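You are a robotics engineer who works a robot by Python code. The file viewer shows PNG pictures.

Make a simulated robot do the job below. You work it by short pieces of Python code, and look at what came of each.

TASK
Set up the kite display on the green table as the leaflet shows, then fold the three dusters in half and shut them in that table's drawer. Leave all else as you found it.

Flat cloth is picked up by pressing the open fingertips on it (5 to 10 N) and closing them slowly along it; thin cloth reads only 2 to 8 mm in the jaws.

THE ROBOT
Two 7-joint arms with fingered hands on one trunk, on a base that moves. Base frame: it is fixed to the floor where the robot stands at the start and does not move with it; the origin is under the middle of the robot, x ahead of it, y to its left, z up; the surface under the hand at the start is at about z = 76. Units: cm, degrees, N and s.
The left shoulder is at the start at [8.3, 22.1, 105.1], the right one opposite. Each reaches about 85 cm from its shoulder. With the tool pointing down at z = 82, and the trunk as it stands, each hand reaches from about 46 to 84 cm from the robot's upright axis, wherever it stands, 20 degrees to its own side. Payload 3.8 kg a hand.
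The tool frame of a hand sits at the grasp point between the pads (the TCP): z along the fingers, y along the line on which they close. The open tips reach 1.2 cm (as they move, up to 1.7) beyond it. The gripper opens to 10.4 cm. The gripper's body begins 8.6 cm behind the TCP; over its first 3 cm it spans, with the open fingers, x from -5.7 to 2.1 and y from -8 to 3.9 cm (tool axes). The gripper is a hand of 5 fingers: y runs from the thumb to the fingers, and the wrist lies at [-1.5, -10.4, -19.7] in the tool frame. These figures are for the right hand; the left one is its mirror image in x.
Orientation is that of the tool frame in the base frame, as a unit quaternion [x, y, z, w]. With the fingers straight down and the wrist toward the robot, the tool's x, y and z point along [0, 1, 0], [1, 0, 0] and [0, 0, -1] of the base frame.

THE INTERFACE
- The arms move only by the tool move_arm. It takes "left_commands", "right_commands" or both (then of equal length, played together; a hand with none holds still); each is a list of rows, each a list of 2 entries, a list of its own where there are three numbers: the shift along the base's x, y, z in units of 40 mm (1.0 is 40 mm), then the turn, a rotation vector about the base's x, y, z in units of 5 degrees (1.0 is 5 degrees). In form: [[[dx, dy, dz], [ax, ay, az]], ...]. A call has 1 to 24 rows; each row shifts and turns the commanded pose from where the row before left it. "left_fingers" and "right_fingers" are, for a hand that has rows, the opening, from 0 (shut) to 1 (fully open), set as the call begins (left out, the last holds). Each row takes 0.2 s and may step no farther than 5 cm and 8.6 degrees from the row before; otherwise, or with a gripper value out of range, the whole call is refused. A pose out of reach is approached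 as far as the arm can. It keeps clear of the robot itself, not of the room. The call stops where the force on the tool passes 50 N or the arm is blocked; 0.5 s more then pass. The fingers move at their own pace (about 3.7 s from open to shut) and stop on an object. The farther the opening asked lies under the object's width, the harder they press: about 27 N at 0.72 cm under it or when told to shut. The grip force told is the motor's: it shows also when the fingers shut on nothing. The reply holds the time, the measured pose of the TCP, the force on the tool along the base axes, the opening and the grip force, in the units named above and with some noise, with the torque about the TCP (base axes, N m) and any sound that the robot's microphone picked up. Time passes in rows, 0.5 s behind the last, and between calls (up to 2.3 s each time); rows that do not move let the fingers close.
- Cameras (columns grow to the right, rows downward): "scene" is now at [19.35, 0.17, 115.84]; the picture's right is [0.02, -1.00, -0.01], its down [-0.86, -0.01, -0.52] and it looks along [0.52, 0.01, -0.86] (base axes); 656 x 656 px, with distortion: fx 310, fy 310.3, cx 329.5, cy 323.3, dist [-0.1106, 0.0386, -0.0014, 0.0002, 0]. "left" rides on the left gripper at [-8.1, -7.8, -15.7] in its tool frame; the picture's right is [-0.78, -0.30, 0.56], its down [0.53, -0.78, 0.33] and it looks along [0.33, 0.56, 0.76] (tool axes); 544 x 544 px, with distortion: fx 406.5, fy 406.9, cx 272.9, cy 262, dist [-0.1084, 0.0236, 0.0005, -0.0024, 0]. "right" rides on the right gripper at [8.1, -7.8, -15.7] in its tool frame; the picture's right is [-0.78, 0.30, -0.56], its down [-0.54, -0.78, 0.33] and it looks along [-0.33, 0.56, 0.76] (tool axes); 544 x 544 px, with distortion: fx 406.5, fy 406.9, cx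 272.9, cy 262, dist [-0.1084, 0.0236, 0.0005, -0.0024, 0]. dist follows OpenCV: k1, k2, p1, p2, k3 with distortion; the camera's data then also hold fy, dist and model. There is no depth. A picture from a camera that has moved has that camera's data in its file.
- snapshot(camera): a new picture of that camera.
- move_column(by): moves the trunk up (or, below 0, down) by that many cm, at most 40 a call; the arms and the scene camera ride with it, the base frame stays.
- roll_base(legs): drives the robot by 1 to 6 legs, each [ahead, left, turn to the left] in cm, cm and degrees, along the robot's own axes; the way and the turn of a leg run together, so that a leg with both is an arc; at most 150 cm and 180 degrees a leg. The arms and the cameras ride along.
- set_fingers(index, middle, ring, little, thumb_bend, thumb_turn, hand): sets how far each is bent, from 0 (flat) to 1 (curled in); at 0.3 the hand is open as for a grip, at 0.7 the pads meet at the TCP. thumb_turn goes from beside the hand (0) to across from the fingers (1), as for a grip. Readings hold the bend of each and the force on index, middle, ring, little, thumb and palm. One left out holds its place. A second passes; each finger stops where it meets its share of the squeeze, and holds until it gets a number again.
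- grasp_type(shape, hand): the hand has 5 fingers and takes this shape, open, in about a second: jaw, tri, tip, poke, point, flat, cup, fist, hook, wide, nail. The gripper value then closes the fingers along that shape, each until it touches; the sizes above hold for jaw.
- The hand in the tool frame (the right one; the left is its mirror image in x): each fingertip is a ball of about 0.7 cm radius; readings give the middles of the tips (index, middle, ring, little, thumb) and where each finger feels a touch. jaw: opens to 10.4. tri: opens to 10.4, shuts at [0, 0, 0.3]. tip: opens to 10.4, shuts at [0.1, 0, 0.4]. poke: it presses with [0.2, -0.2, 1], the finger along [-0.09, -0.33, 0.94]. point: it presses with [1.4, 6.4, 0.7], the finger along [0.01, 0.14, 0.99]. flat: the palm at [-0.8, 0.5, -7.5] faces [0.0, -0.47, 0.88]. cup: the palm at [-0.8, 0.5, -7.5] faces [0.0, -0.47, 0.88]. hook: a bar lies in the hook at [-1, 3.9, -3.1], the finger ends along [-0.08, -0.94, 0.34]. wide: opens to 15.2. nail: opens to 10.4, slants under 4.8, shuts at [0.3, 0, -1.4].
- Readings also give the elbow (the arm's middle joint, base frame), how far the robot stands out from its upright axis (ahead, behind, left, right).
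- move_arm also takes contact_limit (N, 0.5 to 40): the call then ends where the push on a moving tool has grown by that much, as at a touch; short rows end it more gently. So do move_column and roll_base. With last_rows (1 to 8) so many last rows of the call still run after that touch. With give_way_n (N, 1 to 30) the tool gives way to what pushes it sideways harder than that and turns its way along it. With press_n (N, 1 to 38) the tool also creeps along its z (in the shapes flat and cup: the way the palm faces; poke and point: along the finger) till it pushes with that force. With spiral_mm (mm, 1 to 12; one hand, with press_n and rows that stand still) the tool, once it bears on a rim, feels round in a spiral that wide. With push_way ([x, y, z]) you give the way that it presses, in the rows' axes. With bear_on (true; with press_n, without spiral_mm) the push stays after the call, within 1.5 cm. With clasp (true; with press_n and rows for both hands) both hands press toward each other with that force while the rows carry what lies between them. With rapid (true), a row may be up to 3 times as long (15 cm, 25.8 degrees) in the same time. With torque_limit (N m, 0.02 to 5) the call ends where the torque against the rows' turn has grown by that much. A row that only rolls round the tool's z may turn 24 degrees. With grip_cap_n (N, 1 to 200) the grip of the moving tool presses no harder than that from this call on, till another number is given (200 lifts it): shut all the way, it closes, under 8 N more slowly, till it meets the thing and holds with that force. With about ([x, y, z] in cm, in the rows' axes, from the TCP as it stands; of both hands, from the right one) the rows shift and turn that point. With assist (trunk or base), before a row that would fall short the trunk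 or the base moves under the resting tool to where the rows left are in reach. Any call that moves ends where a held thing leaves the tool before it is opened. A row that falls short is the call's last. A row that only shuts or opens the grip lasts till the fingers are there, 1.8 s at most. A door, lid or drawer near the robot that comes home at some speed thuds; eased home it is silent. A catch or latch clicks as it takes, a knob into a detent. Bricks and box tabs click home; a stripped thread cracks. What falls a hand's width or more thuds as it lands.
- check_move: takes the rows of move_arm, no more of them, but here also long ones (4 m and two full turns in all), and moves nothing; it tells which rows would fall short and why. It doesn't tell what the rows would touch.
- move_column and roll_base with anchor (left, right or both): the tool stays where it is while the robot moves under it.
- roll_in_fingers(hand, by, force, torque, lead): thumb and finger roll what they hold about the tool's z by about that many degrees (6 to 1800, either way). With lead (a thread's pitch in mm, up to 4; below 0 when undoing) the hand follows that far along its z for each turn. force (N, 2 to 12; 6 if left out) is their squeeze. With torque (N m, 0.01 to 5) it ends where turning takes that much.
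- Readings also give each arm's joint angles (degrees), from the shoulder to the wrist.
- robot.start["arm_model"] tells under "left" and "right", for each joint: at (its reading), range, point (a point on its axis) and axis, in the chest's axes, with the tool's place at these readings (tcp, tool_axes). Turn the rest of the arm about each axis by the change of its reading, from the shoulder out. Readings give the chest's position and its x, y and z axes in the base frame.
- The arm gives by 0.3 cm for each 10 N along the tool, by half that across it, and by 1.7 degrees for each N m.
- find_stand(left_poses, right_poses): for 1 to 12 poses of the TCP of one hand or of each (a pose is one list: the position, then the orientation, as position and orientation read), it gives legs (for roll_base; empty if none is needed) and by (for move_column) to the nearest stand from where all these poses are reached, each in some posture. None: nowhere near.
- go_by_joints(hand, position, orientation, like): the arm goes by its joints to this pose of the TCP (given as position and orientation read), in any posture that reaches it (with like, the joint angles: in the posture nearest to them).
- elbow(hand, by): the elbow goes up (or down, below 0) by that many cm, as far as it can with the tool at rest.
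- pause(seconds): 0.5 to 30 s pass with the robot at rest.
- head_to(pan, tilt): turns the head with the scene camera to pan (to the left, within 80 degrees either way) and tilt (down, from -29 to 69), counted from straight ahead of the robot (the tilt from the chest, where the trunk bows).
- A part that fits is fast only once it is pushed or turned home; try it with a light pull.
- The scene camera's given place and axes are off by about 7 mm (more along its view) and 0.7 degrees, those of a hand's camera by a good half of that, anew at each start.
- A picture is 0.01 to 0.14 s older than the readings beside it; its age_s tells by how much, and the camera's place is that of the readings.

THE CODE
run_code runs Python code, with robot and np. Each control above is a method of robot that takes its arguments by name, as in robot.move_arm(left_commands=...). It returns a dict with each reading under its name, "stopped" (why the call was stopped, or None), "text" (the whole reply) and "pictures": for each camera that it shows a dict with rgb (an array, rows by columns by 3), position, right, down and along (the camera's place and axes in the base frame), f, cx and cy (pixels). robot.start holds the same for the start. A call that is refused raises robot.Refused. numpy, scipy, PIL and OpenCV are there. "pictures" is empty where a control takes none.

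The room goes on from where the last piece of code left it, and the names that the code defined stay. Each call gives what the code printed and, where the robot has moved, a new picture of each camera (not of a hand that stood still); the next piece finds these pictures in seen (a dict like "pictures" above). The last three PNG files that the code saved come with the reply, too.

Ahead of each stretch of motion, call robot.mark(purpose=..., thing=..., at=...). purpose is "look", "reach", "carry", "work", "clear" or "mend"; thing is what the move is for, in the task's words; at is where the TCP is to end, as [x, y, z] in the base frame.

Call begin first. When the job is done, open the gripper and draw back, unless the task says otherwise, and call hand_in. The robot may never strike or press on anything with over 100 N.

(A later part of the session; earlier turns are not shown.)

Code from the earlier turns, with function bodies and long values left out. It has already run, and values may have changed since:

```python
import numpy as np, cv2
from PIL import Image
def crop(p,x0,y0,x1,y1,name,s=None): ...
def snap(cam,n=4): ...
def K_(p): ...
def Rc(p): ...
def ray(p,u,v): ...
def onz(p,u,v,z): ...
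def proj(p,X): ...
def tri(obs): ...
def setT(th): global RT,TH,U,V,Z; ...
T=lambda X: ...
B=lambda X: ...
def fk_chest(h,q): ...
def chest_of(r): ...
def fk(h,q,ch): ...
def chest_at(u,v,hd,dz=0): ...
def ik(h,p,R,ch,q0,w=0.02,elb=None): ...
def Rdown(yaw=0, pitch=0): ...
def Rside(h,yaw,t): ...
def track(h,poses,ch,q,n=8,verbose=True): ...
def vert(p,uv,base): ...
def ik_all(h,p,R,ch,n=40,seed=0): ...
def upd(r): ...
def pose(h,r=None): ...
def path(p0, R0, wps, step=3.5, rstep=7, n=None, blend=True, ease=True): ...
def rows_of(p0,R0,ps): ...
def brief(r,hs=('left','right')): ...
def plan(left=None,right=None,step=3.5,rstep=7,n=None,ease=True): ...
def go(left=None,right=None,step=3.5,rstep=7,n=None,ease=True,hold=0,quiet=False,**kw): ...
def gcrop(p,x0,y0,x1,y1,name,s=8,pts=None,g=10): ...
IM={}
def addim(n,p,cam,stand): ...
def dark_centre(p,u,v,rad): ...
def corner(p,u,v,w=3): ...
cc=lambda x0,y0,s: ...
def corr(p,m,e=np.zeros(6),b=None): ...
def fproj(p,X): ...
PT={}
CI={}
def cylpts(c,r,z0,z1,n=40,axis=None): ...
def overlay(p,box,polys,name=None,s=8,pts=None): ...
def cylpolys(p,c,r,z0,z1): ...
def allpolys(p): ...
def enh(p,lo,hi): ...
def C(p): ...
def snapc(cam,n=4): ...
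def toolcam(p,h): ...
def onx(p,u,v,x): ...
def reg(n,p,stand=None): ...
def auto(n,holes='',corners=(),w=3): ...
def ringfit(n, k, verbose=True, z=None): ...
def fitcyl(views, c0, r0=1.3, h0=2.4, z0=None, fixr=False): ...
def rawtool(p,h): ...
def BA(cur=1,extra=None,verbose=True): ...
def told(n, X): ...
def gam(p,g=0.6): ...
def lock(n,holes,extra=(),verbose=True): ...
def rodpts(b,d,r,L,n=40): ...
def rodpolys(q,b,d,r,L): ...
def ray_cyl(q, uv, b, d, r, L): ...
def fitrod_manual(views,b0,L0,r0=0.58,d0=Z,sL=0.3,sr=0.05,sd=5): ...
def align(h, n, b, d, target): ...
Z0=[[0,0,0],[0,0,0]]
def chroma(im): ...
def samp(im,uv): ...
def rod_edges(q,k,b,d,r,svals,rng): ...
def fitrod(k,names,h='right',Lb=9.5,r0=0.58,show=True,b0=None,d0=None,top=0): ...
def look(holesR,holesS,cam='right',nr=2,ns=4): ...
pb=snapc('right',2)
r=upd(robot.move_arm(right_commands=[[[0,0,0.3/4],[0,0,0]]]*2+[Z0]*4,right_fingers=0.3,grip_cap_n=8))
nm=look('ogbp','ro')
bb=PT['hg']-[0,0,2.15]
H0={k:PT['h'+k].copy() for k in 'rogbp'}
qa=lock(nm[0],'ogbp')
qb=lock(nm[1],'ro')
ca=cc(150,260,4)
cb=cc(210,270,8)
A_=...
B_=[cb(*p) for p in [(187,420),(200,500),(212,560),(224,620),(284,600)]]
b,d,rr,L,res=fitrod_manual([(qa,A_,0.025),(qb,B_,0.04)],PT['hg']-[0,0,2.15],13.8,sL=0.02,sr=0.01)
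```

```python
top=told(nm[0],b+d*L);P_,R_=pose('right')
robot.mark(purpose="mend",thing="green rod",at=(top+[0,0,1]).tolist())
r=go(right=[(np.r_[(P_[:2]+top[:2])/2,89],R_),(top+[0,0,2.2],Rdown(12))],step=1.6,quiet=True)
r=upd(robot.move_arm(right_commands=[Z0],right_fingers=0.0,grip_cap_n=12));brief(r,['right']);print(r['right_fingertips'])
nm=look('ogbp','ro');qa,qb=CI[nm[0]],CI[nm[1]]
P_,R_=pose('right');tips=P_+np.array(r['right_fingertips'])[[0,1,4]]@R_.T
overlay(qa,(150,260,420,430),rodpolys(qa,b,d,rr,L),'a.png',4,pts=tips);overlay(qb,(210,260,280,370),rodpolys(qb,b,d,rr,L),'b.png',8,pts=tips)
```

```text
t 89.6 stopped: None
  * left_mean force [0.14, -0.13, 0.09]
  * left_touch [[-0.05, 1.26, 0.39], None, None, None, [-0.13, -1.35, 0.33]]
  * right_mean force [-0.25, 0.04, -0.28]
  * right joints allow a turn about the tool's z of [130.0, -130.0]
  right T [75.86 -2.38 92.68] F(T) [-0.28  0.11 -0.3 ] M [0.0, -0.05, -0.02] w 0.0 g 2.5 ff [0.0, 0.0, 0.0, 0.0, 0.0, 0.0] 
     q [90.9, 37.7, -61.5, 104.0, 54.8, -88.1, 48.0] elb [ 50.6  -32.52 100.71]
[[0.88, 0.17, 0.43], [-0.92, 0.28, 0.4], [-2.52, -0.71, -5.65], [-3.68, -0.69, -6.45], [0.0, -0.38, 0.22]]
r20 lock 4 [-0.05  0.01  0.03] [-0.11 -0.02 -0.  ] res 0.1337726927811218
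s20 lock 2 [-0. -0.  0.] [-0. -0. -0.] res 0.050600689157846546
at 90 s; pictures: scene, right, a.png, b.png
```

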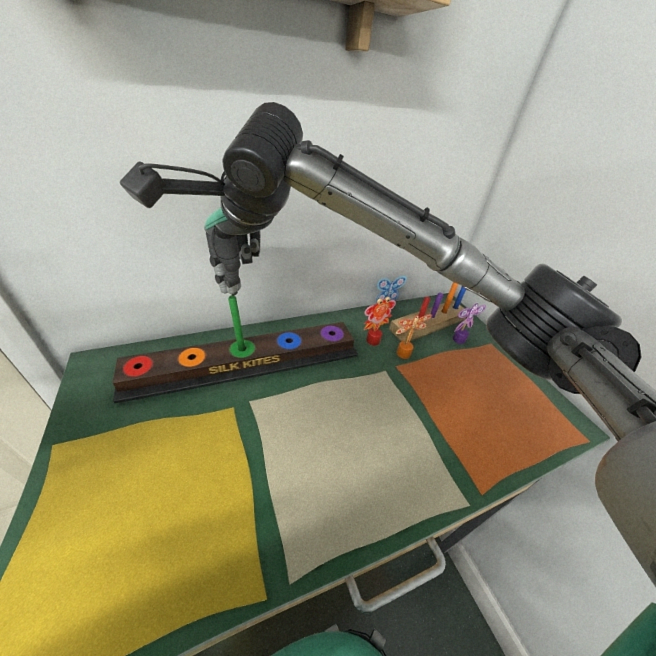

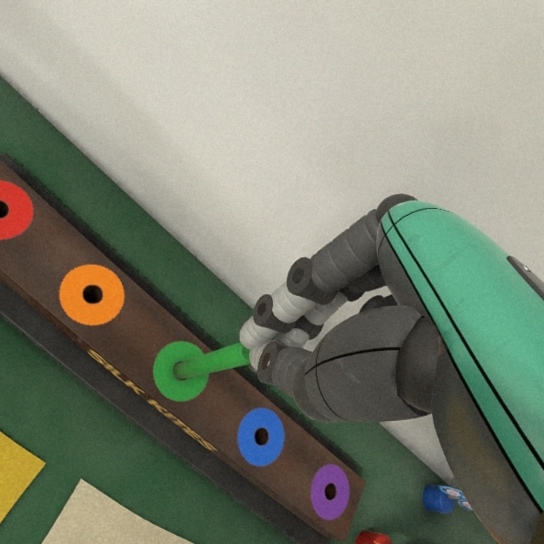

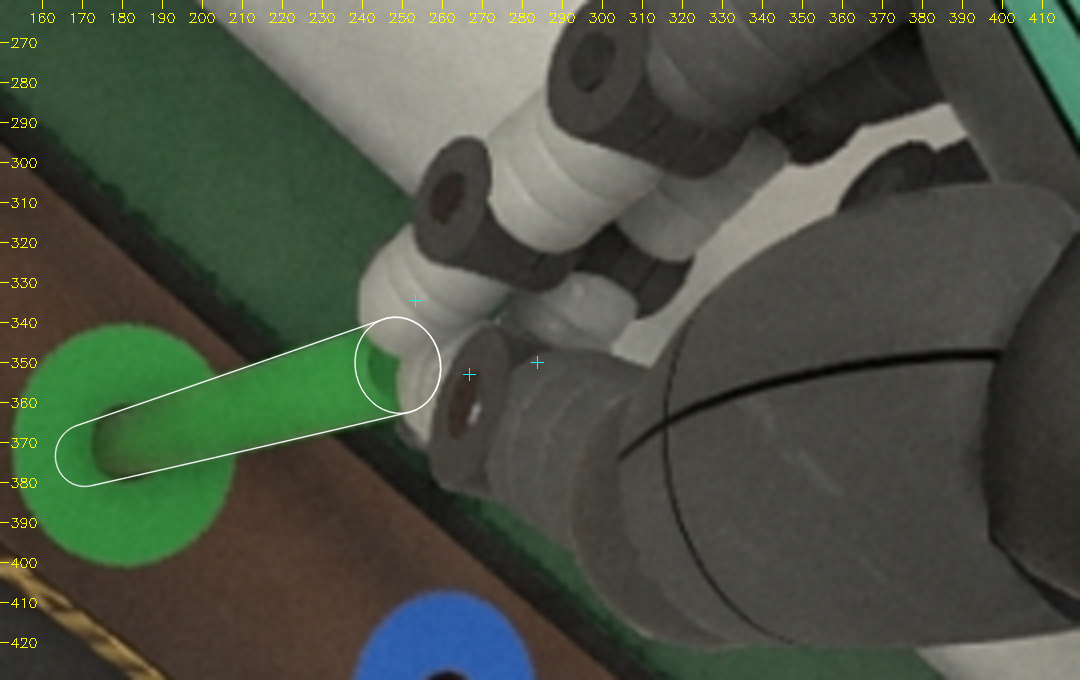

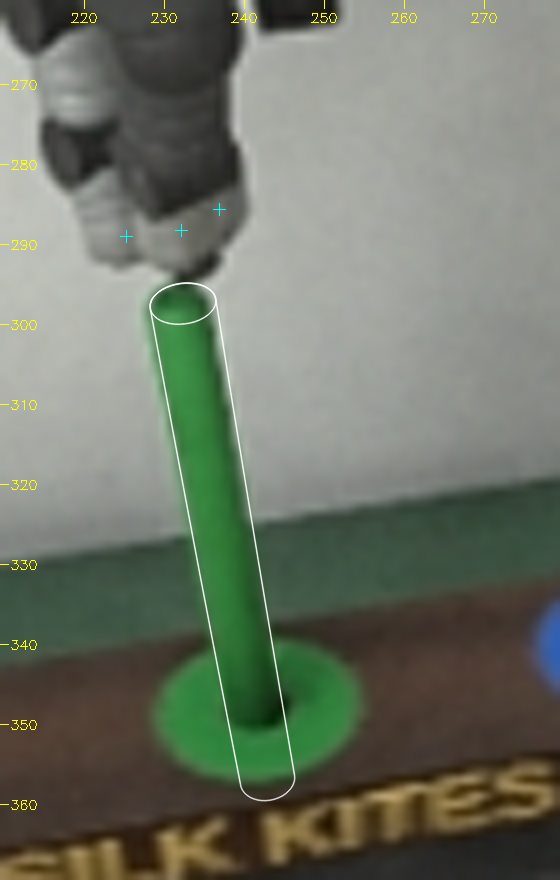

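```python
top=told(nm[0],b+d*L);up=told(nm[0],PT['hg']+[0,0,11.55]);P_,R_=pose('right')
r=go(right=[(top+0.05*R_[:,1]+[0,0,1.5],R_),(top+0.05*R_[:,1]+[0,0,0.3],R_)],step=0.25,ease=False,contact_limit=2.5)
print('touch height',pose('right')[0][2]-top[2])
dl=up-top;dl[2]=0
r=upd(robot.move_arm(right_commands=[[(dl/4/4).tolist(),[0,0,0]]]*4,press_n=3,push_way=[0,0,-1]));brief(r,['right'])
nm=look('ogbp','ro');qa,qb=CI[nm[0]],CI[nm[1]];bb=PT['hg']-[0,0,2.2]
overlay(qa,(150,260,420,430),rodpolys(qa,bb,Z,rr,L),'a.png',4);overlay(qb,(210,260,280,370),rodpolys(qb,bb,Z,rr,L),'b.png',8)
```

```text
t 91.5 stopped: stopped in row 7 (right hand): the force on the tool changed by as much as was asked; the commanded pose now lies on the row's line, as far along as the tool got
  * left_touch [[-0.13, 1.24, 0.34], None, None, None, [-0.07, -1.24, 0.26]]
  * right joints allow a turn about the tool's z of [130.0, -130.0]
  * stopped in row 7 (right hand) the force on the tool changed by as much as was asked; the commanded pose now lies on the row's line, as far along as the tool got
  right T [76.09 -2.32 91.68] F(T) [-0.28  0.11  0.  ] M [0.01, -0.05, -0.02] w 0.0 g 9.6 ff [0.0, 0.0, 0.1, 0.0, 0.1, 0.0] 
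     q [89.8, 37.7, -61.9, 103.9, 53.9, -87.1, 48.0] elb [ 50.56 -32.62 100.2 ]
touch height 1.1444112796330188
t 92.8 stopped: None
  * left_touch [[-0.1, 1.29, 0.48], None, None, None, [-0.1, -1.24, 0.24]]
  * right joints allow a turn about the tool's z of [130.0, -130.0]
  right T [76.91 -2.98 91.66] F(T) [-0.63  0.03  4.3 ] M [0.01, -0.05, -0.03] w 0.0 g 5.0 ff [0.0, 0.0, 0.0, 0.0, 0.0, 0.1] 
     q [89.7, 38.0, -61.6, 102.3, 54.0, -86.1, 46.4] elb [ 50.45 -32.66 100.21]
r21 lock 4 [-0.06  0.01  0.03] [-0.11 -0.01 -0.02] res 0.18534164456306712
s21 lock 2 [-0. -0.  0.] [-0. -0. -0.] res 0.04371517450880447
at 93 s; pictures: scene, right, a.png, b.png
```

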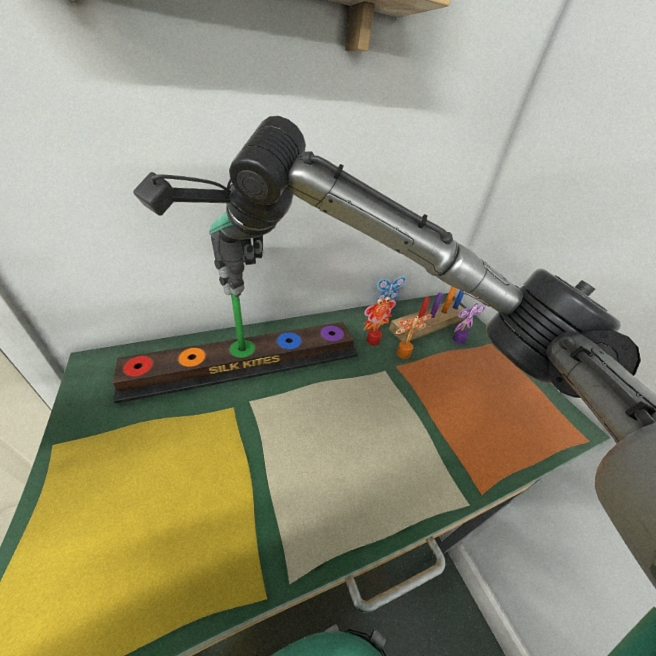

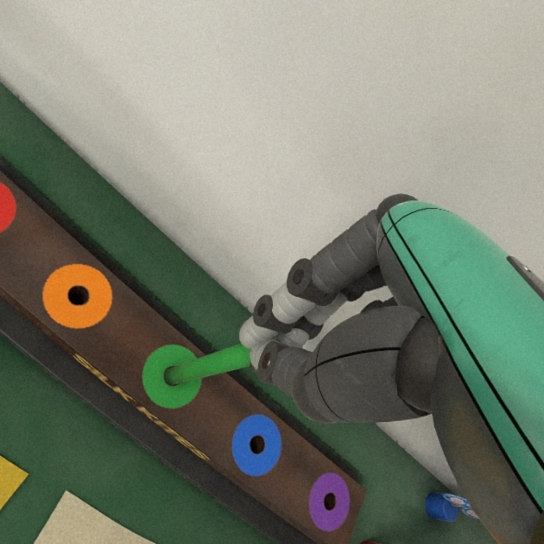

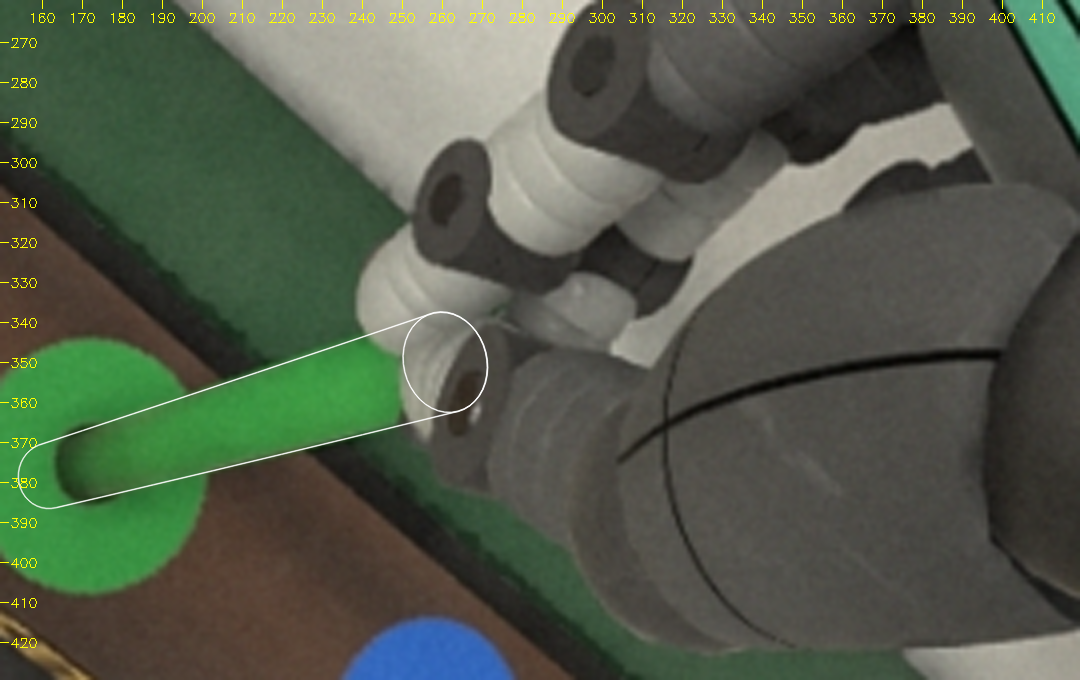

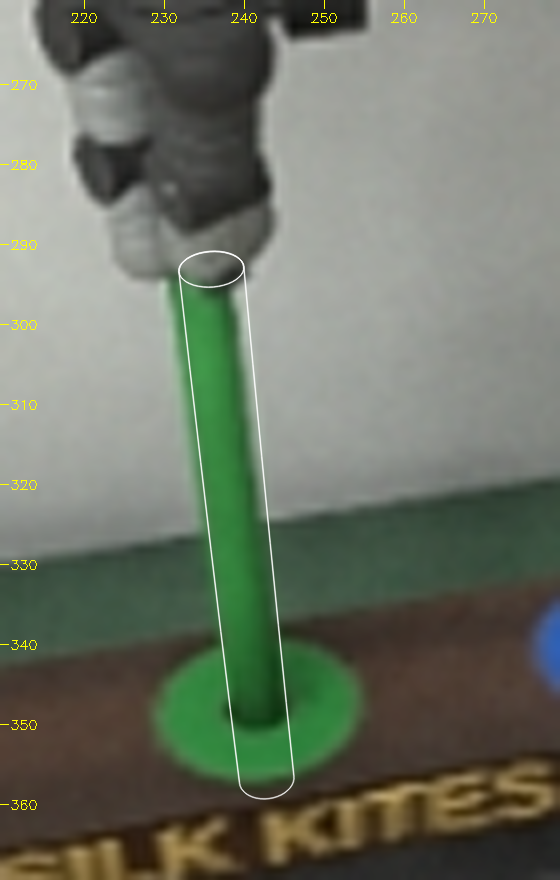

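```python
z_a=pose('right')[0][2]
r=upd(robot.move_arm(right_commands=[[(B([0.15,-0.2,0])/4).tolist(),[0,0,0]]]+[Z0]*6,press_n=20,push_way=[0,0,-1]));brief(r,['right'])
print('sank',z_a-pose('right')[0][2],r['right_fingertips'])
nm=look('ogbp','ro');qa,qb=CI[nm[0]],CI[nm[1]];bb=PT['hg']-[0,0,2.2]
overlay(qa,(150,260,420,430),rodpolys(qa,bb,Z,rr,L),'a.png',4);overlay(qb,(210,260,280,370),rodpolys(qb,bb,Z,rr,L),'b.png',8)
```

```text
t 94.7 stopped: None
  * left_mean force [-0.1, -0.14, -0.33]
  * left_touch [[-0.11, 1.34, 0.36], None, None, None, [-0.03, -1.28, 0.33]]
  * right_mean force [-1.06, -0.88, 18.05]
  * right_touch [None, [-0.37, 0.22, 0.67], None, None, [0.14, -0.09, 0.55]]
  * right joints allow a turn about the tool's z of [130.0, -130.0]
  right T [76.95 -3.13 91.53] F(T) [-1.52 -0.58 19.2 ] M [-0.04, -0.02, -0.03] w 0.0 g 11.9 ff [0.0, 11.9, 0.0, 0.0, 39.5, 0.0] 
     q [89.1, 38.4, -61.4, 102.4, 53.5, -85.3, 46.3] elb [ 50.37 -32.84 100.01]
sank 0.12999999999999545 [[0.95, 0.18, 0.37], [-0.86, 0.45, 0.43], [-2.57, -0.54, -6.47], [-3.73, -0.37, -6.97], [-0.02, -0.13, 0.12]]
r22 lock 4 [-0.05  0.02  0.02] [-0.1  -0.01 -0.03] res 0.16220378629734
s22 lock 2 [-0. -0. -0.] [-0.  0.  0.] res 0.021598493116073314
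at 95 s; pictures: scene, a.png, b.png
```

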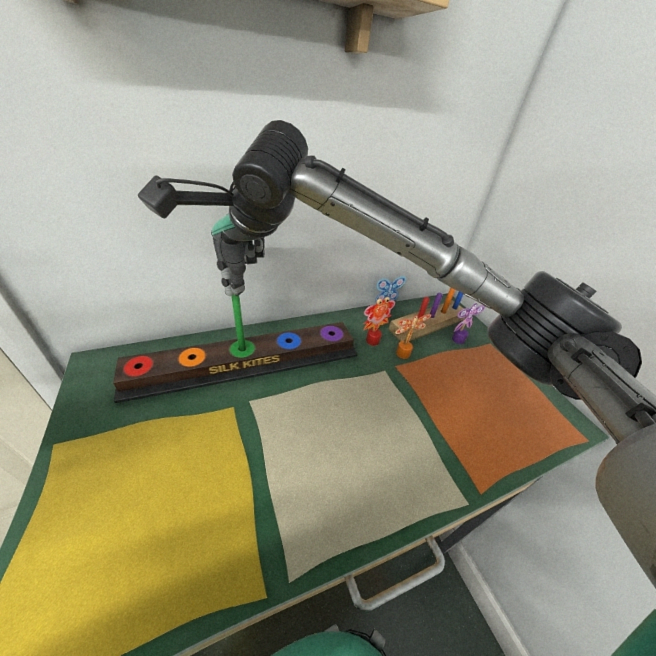

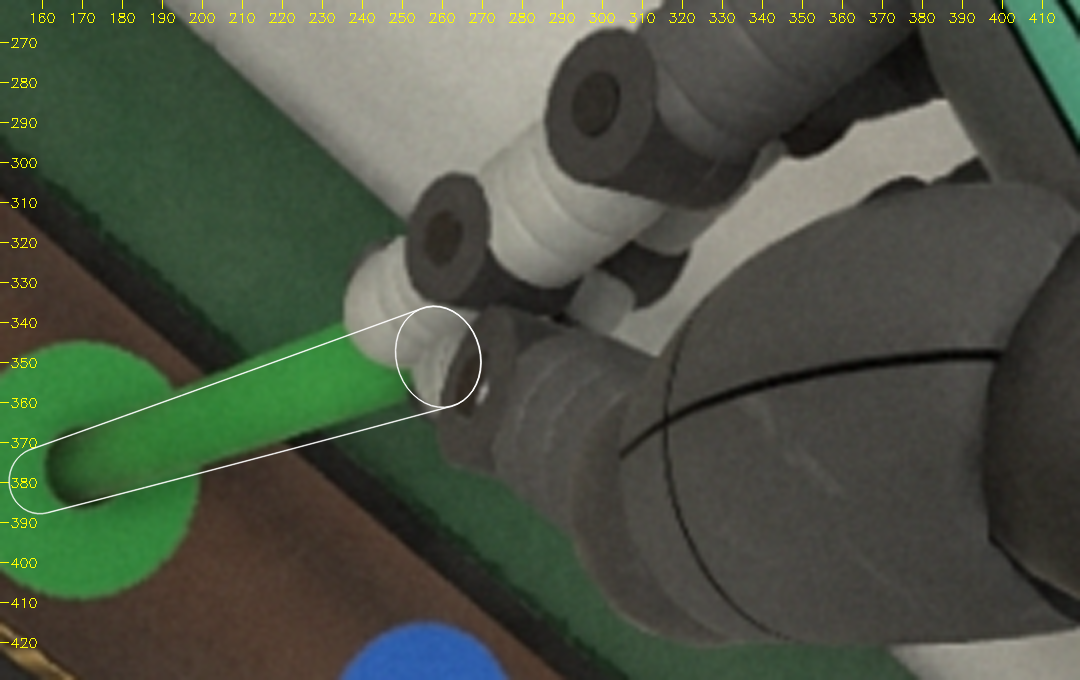

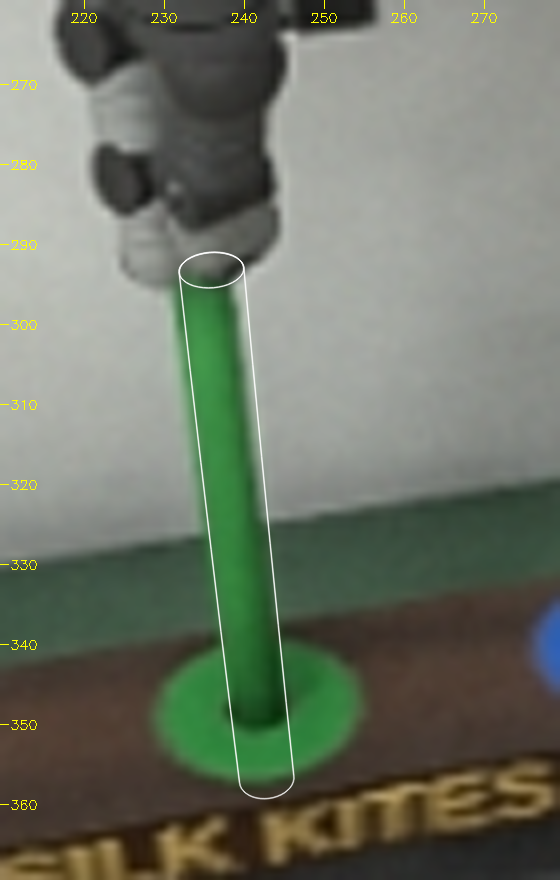

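```python
r=upd(robot.move_arm(right_commands=[[[0,0,0.6/4],[0,0,0]]]*2));brief(r,['right'])
nm=look('ogbp','ro');qa,qb=CI[nm[0]],CI[nm[1]];bb=PT['hg']-[0,0,2.2]
overlay(qa,(150,260,420,430),rodpolys(qa,bb,Z,rr,L),'b.png',4);overlay(qb,(210,260,280,370),rodpolys(qb,bb,Z,rr,L),'c.png',8)
b,d=fitrod('g',nm,Lb=pose('right')[0][2]-PT['hg'][2],b0=PT['hg'].copy(),d0=Z)
```

```text
t 95.5 stopped: None
  * left_touch [[-0.14, 1.26, 0.43], None, None, None, [-0.08, -1.3, 0.3]]
  * right joints allow a turn about the tool's z of [130.0, -130.0]
  right T [77.11 -3.17 91.66] F(T) [-0.41  0.05  2.  ] M [0.01, -0.06, -0.03] w 0.0 g 11.8 ff [0.0, 0.1, 0.0, 0.0, 0.0, 0.0] 
     q [89.6, 38.0, -61.2, 102.0, 54.0, -86.2, 45.9] elb [ 50.46 -32.68 100.11]
r23 lock 4 [-0.06  0.01  0.03] [-0.1  -0.01 -0.02] res 0.18708076353104278
s23 lock 2 [ 0. -0.  0.] [-0.   -0.   -0.01] res 0.05937093807034444
rod g foot-hole [-0.    0.02  0.  ] tilt [0.51 0.26] r [0.59 0.58] n [45, 70] med 0.34 pinch [ 0.28 -0.04  0.03]
at 95 s; pictures: scene, b.png, c.png, a.png
```

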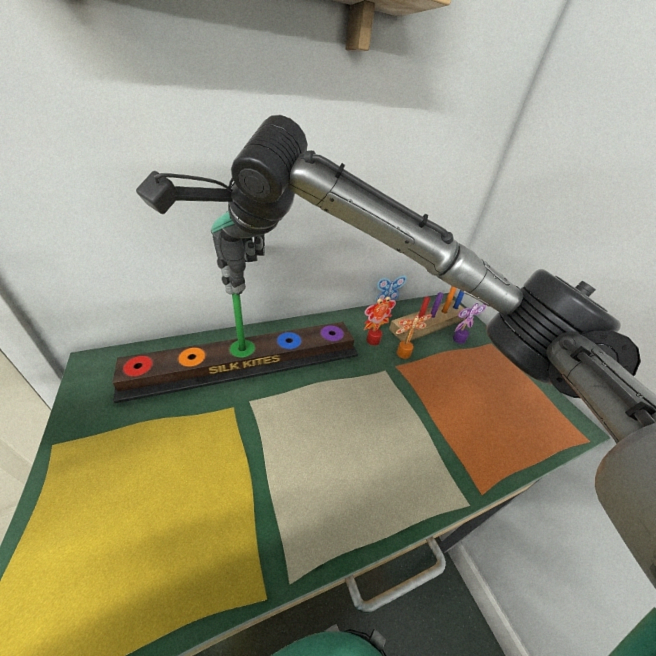

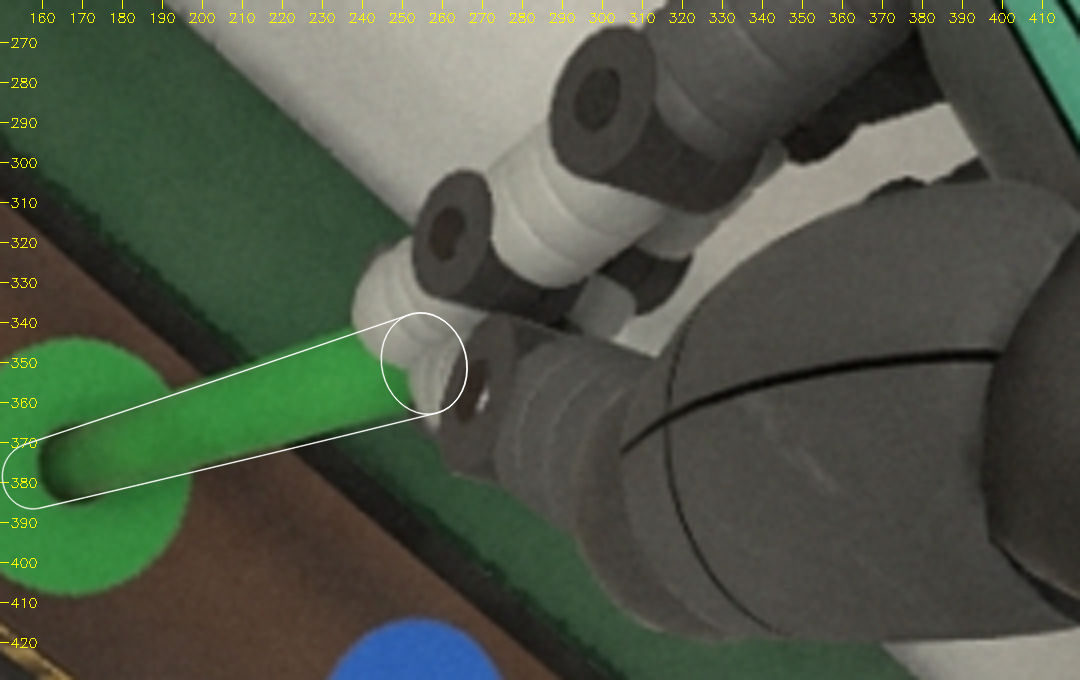

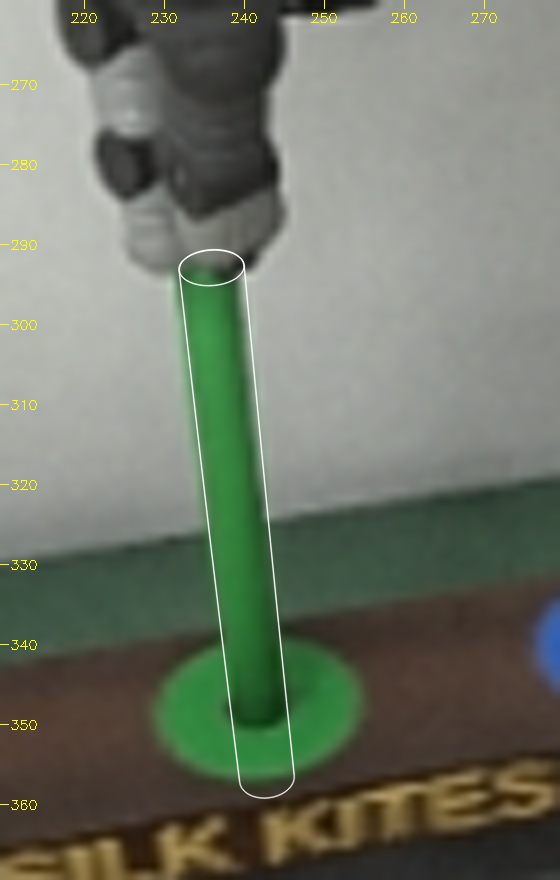

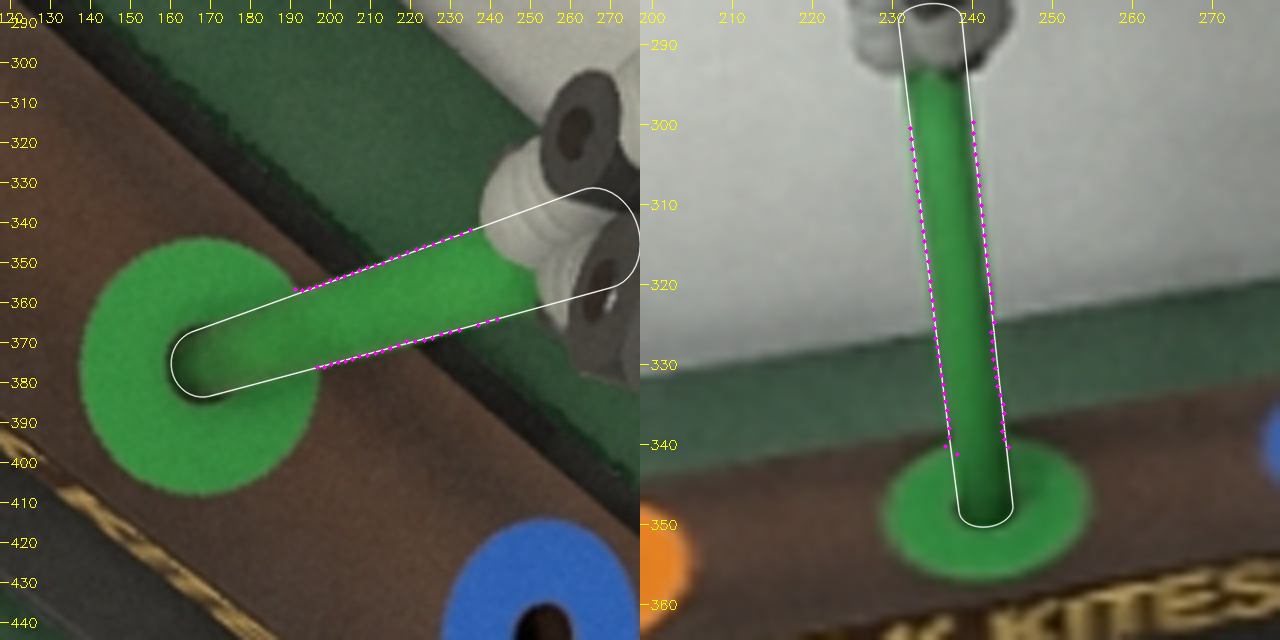

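```python
robot.mark(purpose="work",thing="green rod",at=(PT['hg']+[0,0,10]).tolist())
P_,R_=pose('right');X=told(nm[0],PT['hg']+[0,0,10.2])+0.0*R_[:,1]
r=go(right=[(P_+[0,0,0.35],R_)],n=1,hold=3,right_fingers=0.25,quiet=True)
r=go(right=[(X,R_)],n=3,quiet=True)
r=upd(robot.move_arm(right_commands=[Z0],right_fingers=0.0,grip_cap_n=8));brief(r,['right']);print(r['right_fingertips'])
pa=snapc('right',1);z_a=pose('right')[0][2]
r=upd(robot.move_arm(right_commands=[[[0,0,0.12/4],[0,0,0]]]*5,contact_limit=2.5));brief(r,['right']);print('rose',pose('right')[0][2]-z_a,r['right_fingertips'])
pb=snapc('right',1)
Image.fromarray(np.vstack([gcrop(pa,130,280,380,410,None,4),gcrop(pb,130,280,380,410,None,4)])).save('a.png')
```

```text
t 99.6 stopped: None
  * left_mean force [-0.4, -0.29, -0.17]
  * left_touch [[-0.07, 1.38, 0.43], None, None, None, [-0.1, -1.28, 0.3]]
  * right_mean force [-0.28, -0.1, -0.05]
  * right_touch [[0.32, 0.34, 0.35], [-0.56, 0.47, 0.43], None, None, [-0.05, -0.59, 0.25]]
  * right joints allow a turn about the tool's z of [130.0, -130.0]
  right T [76.94 -3.03 89.21] F(T) [-0.19  0.07  0.1 ] M [0.01, -0.04, -0.02] w 0.31 g 5.6 ff [1.8, 4.1, 0.0, 0.0, 4.7, 0.0] 
     q [86.9, 38.6, -62.2, 103.0, 51.8, -84.1, 46.9] elb [ 50.   -32.93  98.99]
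[[0.8, 0.69, 0.38], [-0.84, 0.88, 0.34], [-2.48, -0.67, -6.03], [-3.63, -0.8, -6.61], [0.15, -1.0, 0.3]]
t 101.1 stopped: None
  * left_touch [[-0.13, 1.37, 0.48], None, None, None, [-0.09, -1.34, 0.31]]
  * right_touch [[0.31, 0.4, 0.39], [-0.56, 0.47, 0.44], None, None, [-0.07, -0.48, 0.32]]
  * right joints allow a turn about the tool's z of [130.0, -130.0]
  right T [76.96 -3.03 89.78] F(T) [-0.22 -0.02 -0.3 ] M [0.02, -0.03, -0.01] w 0.27 g 5.7 ff [1.7, 4.4, 0.1, 0.0, 4.8, 0.0] 
     q [87.4, 38.3, -61.8, 102.8, 52.2, -84.7, 46.7] elb [ 50.14 -32.86  99.21]
rose 0.5700000000000074 [[0.81, 0.64, 0.43], [-0.84, 0.88, 0.34], [-2.51, -0.59, -6.51], [-3.72, -0.62, -6.97], [0.07, -1.03, 0.32]]
at 101 s; pictures: scene, right, a.png
```

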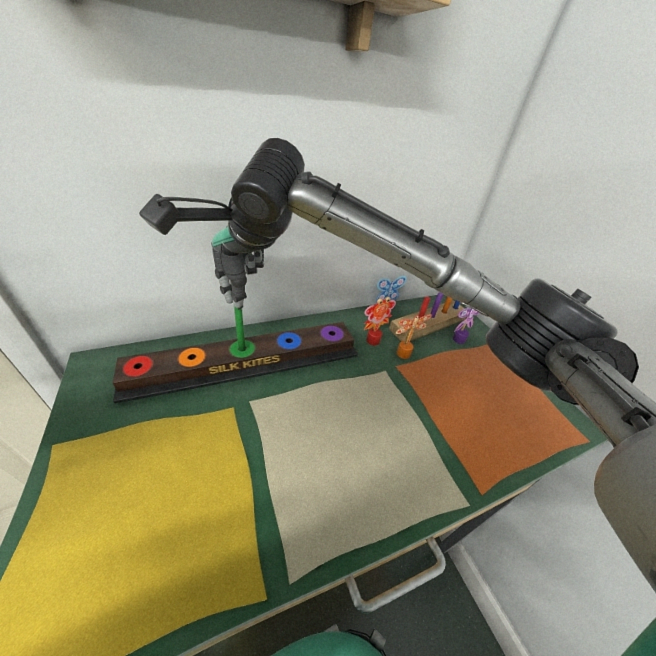

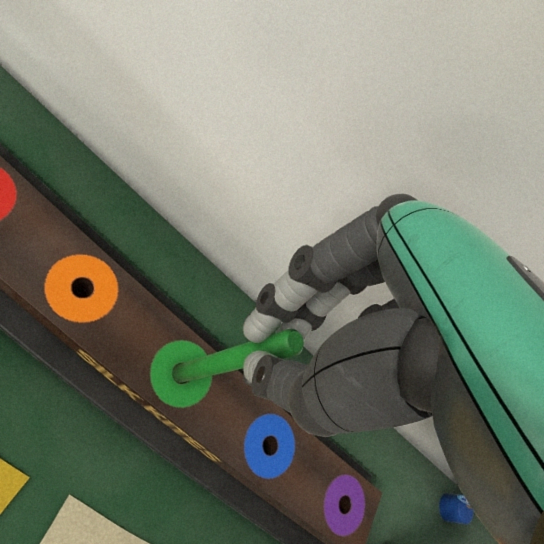

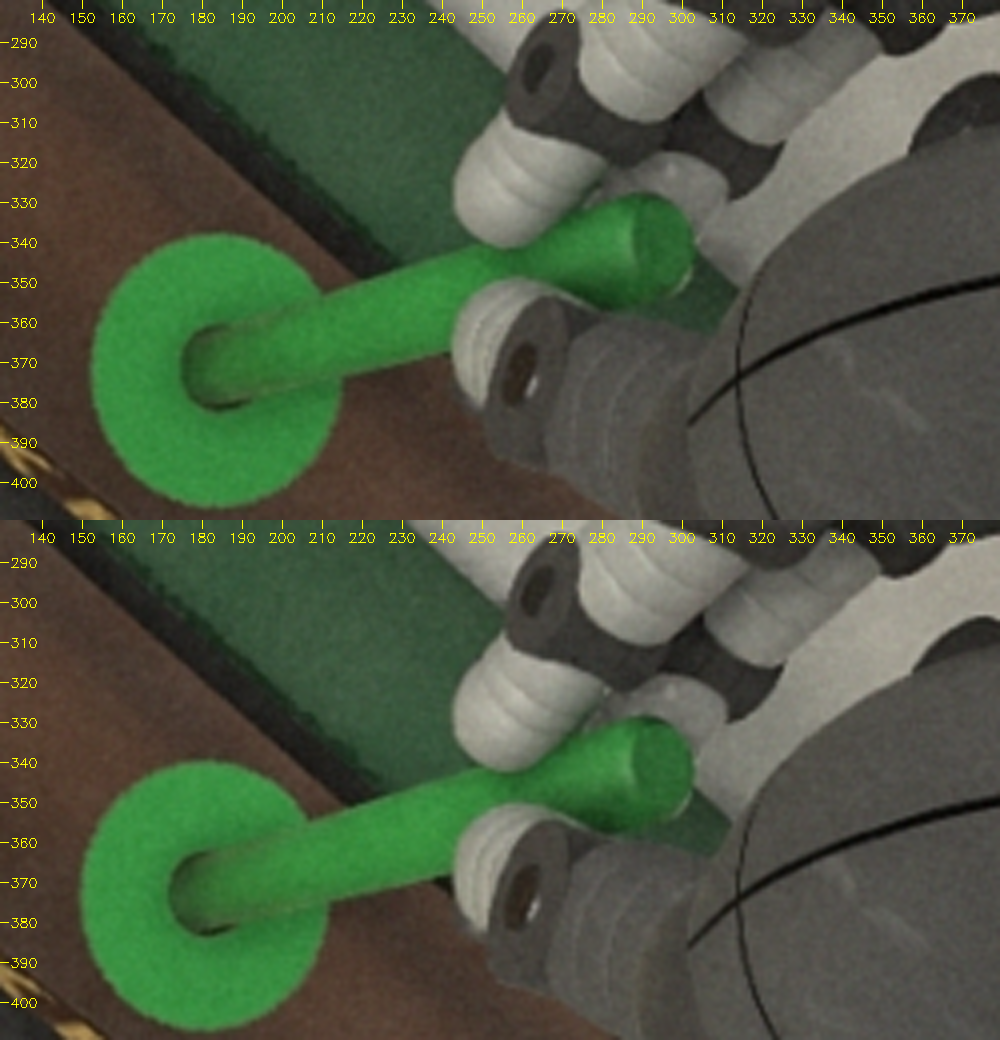

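```python
robot.mark(purpose="mend",thing="green rod",at=(PT['hg']+[0,0,10.2]).tolist())
P_,R_=pose('right')
r=go(right=[(P_+[0,0,2.4],R_)],step=0.8)
nm=look('ogbp','rog')
Lb=89.21-76.85
b,d=fitrod('g',nm,Lb=Lb,d0=Z)
```

```text
t 102.4 stopped: None
  * left_touch [[-0.04, 1.3, 0.33], None, None, None, [-0.09, -1.34, 0.33]]
  * right_touch [[0.32, 0.24, 0.39], [-0.61, 0.44, 0.42], None, None, [-0.21, -0.46, 0.31]]
  * right joints allow a turn about the tool's z of [130.0, -130.0]
  right T [76.89 -2.94 92.18] F(T) [-0.19  0.07 -0.5 ] M [0.02, -0.04, -0.02] w 0.35 g 5.4 ff [1.5, 5.1, 0.1, 0.0, 5.5, 0.0] 
     q [89.5, 37.5, -60.4, 102.2, 53.9, -87.2, 45.9] elb [ 50.61 -32.48 100.1 ]
r24 lock 4 [-0.06  0.02  0.02] [-0.11 -0.01 -0.02] res 0.20105605165292675
s24 lock 3 [ 0. -0. -0.] [ 0.    0.   -0.01] res 0.09190658902957693
rod g foot-hole [-0.84  0.33  0.79] tilt [ 3.97 -1.82] r [0.59 0.58] n [37, 69] med 0.3 pinch [-0.12  0.02  0.04]
at 102 s; pictures: scene, right, a.png
```

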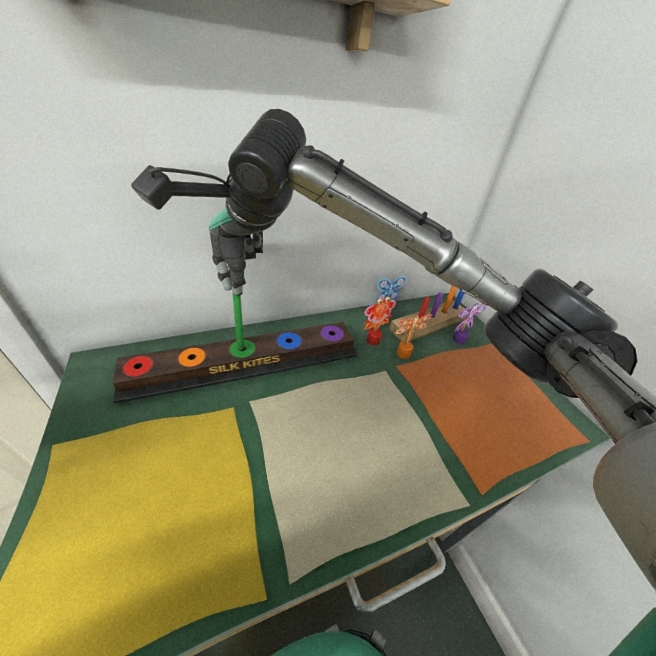

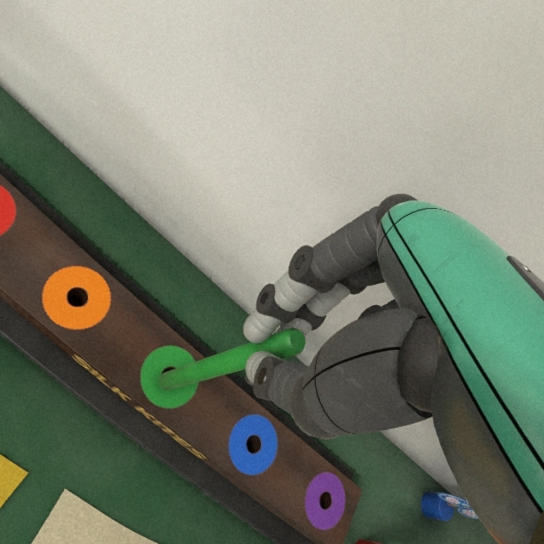

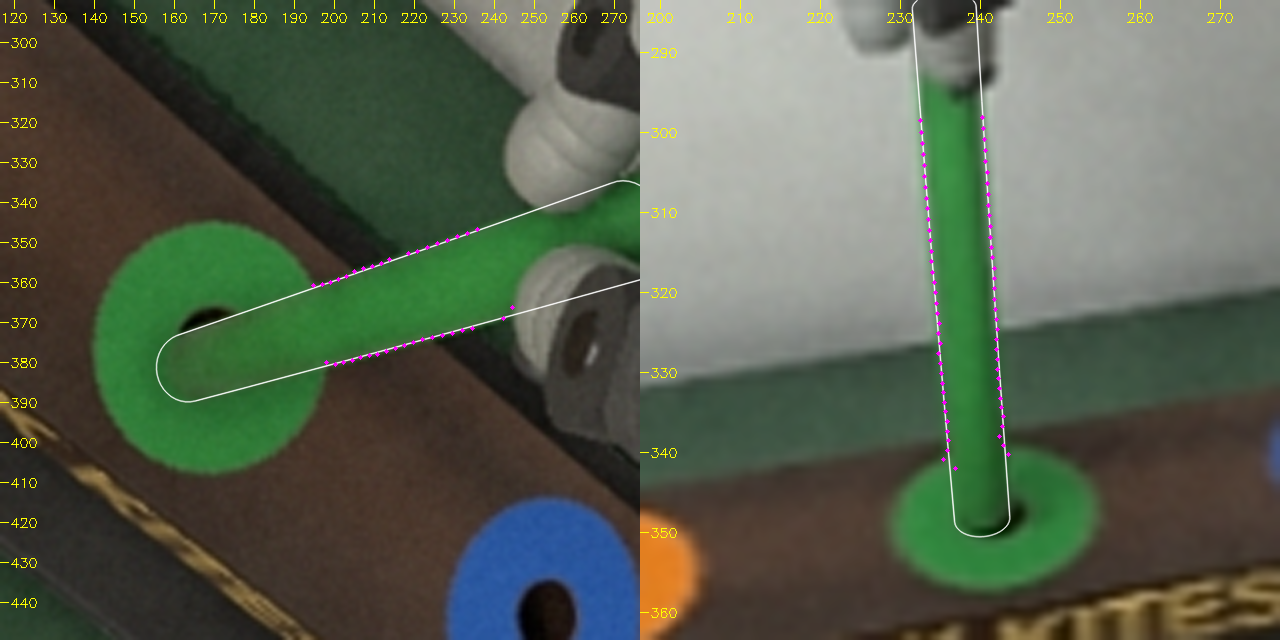

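```python
def insert_rod(k,nm,b,d,Lb,holesR,holesS,tol=0.12):
    for it in range(3):
        p1,R1=align('right',nm[0],b,d,PT['h'+k])
        off=np.linalg.norm((b-PT['h'+k])[:2]);tl=np.degrees(np.arccos(d[2]))
        if off<0.3 and tl<1.5 and it>0: break
        r=go(right=[(p1+[0,0,0.5],R1)],n=max(3,int(abs(b[2]-PT['h'+k][2])/0.8)+2),quiet=True)
        nm=look(holesR,holesS);b,d=fitrod(k,nm,Lb=Lb,d0=Z)
    P_,R_=pose('right');dxy=PT['h'+k]-b;dxy[2]=0;z_rim=P_[2]-(b[2]-PT['h'+k][2])
    X=np.r_[(P_+dxy)[:2],z_rim]
    r=go(right=[(X+[0,0,0.25],R_),(X-[0,0,2.8],R_)],step=0.35,ease=False,contact_limit=2.5)
    dep=z_rim-pose('right')[0][2];print('depth',dep,r['right_fingertips']);return dep
dep=insert_rod('g',nm,b,d,Lb,'ogbp','rog')
```

```text
r25 lock 4 [-0.06  0.01  0.03] [-0.11 -0.02 -0.04] res 0.17646036015833033
s25 lock 3 [ 0. -0. -0.] [ 0.    0.   -0.01] res 0.14662001268868607
rod g foot-hole [-0.    0.07  0.51] tilt [ 0.09 -0.47] r [0.59 0.58] n [50, 70] med 0.27 pinch [-0.1   0.04  0.01]
t 104.6 stopped: stopped in row 4 (right hand): the force on the tool changed by as much as was asked; the commanded pose now lies on the row's line, as far along as the tool got
  * left_touch [[-0.1, 1.28, 0.36], None, None, None, [-0.1, -1.21, 0.3]]
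  * right_touch [[0.31, 0.31, 0.32], [-0.56, 0.48, 0.4], None, None, [-0.21, -0.48, 0.3]]
  * right joints allow a turn about the tool's z of [140.0, -130.0]
  * stopped in row 4 (right hand) the force on the tool changed by as much as was asked; the commanded pose now lies on the row's line, as far along as the tool got
  right T [76.91 -2.96 91.35] F(T) [-0.3  -0.21 -0.2 ] M [0.03, -0.02, 0.0] w 0.44 g 6.5 ff [1.4, 6.2, 0.1, 0.0, 6.1, 0.0] 
     q [88.3, 38.5, -61.7, 105.5, 49.1, -85.8, 47.5] elb [ 50.23 -32.91  99.6 ]
depth 0.01945356617831351 [[0.82, 0.51, 0.27], [-0.87, 0.94, 0.45], [-2.44, -0.38, -6.59], [-3.66, -0.57, -7.06], [-0.06, -1.15, 0.22]]
at 105 s; pictures: scene, right, a.png
```

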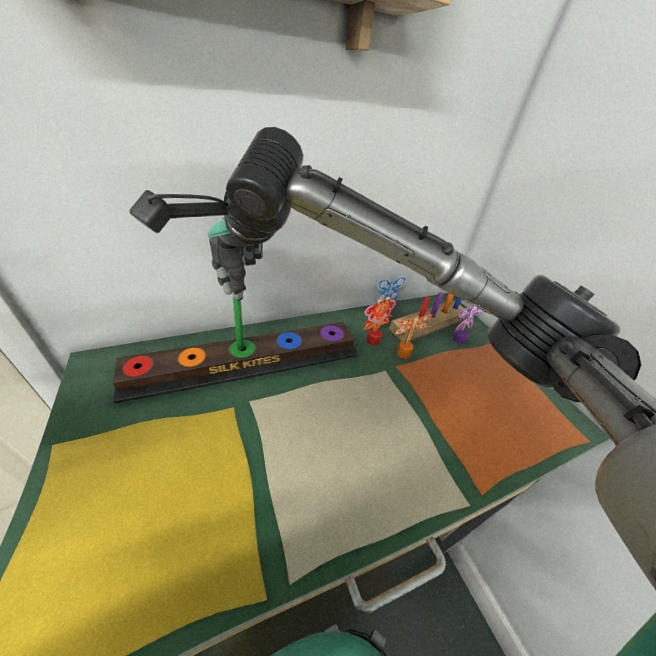

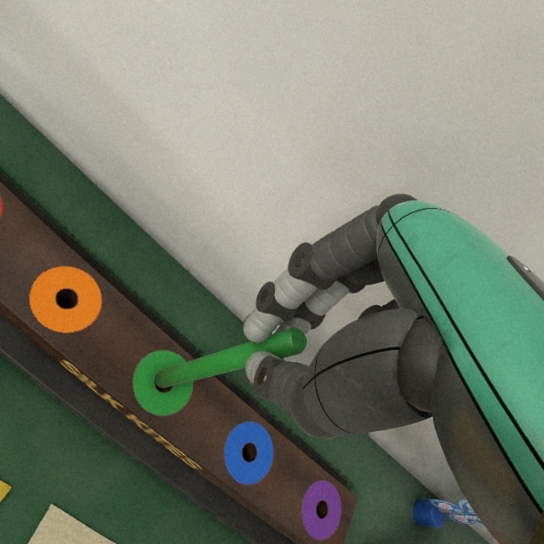

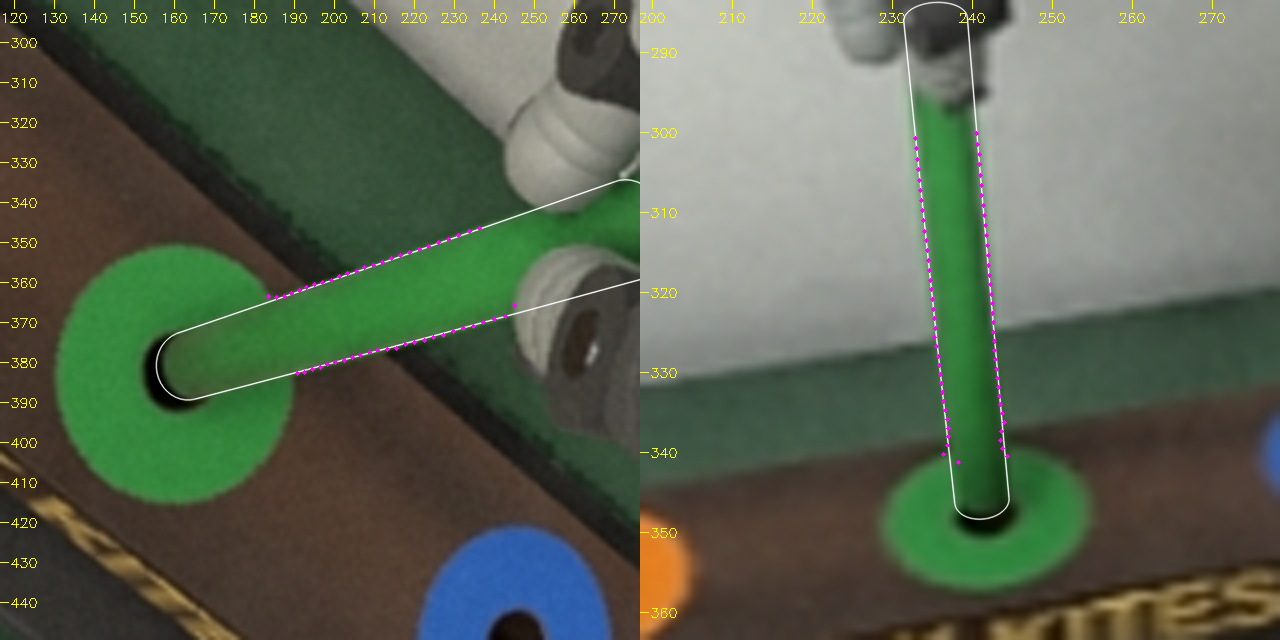

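```python
nm=look('ogbp','rog');b,d=fitrod('g',nm,Lb=Lb,d0=Z)
P_,R_=pose('right');dxy=PT['hg']-b;dxy[2]=0;z_rim=P_[2]
X=P_+dxy
r=go(right=[(X+[0,0,0.15],R_)],n=2,quiet=True)
nm=look('ogbp','rog');b,d=fitrod('g',nm,Lb=Lb,d0=Z)
P_,R_=pose('right');dxy=PT['hg']-b;dxy[2]=0
if np.linalg.norm(dxy)<0.15:
    r=go(right=[(P_+dxy-[0,0,3.0],R_)],step=0.35,ease=False,contact_limit=2.5);print('depth',z_rim-pose('right')[0][2],r['right_fingertips'])
```

```text
r26 lock 4 [-0.04  0.02  0.03] [-0.11 -0.03 -0.03] res 0.1789550433440468
s26 lock 3 [-0.  0. -0.] [ 0.01  0.01 -0.01] res 0.13222667443238834
rod g foot-hole [-0.04  0.31 -0.02] tilt [ 0.62 -1.63] r [0.59 0.58] n [43, 65] med 0.27 pinch [-0.08  0.06  0.01]
r27 lock 4 [-0.04  0.02  0.03] [-0.1  -0.02 -0.04] res 0.18014622727119445
s27 lock 3 [-0. -0. -0.] [ 0.    0.01 -0.01] res 0.11238540837291566
rod g foot-hole [ 0.14 -0.27  0.14] tilt [-0.54 -0.48] r [0.59 0.58] n [51, 68] med 0.32 pinch [-0.01 -0.03 -0.  ]
at 105 s; pictures: scene, right, a.png
```

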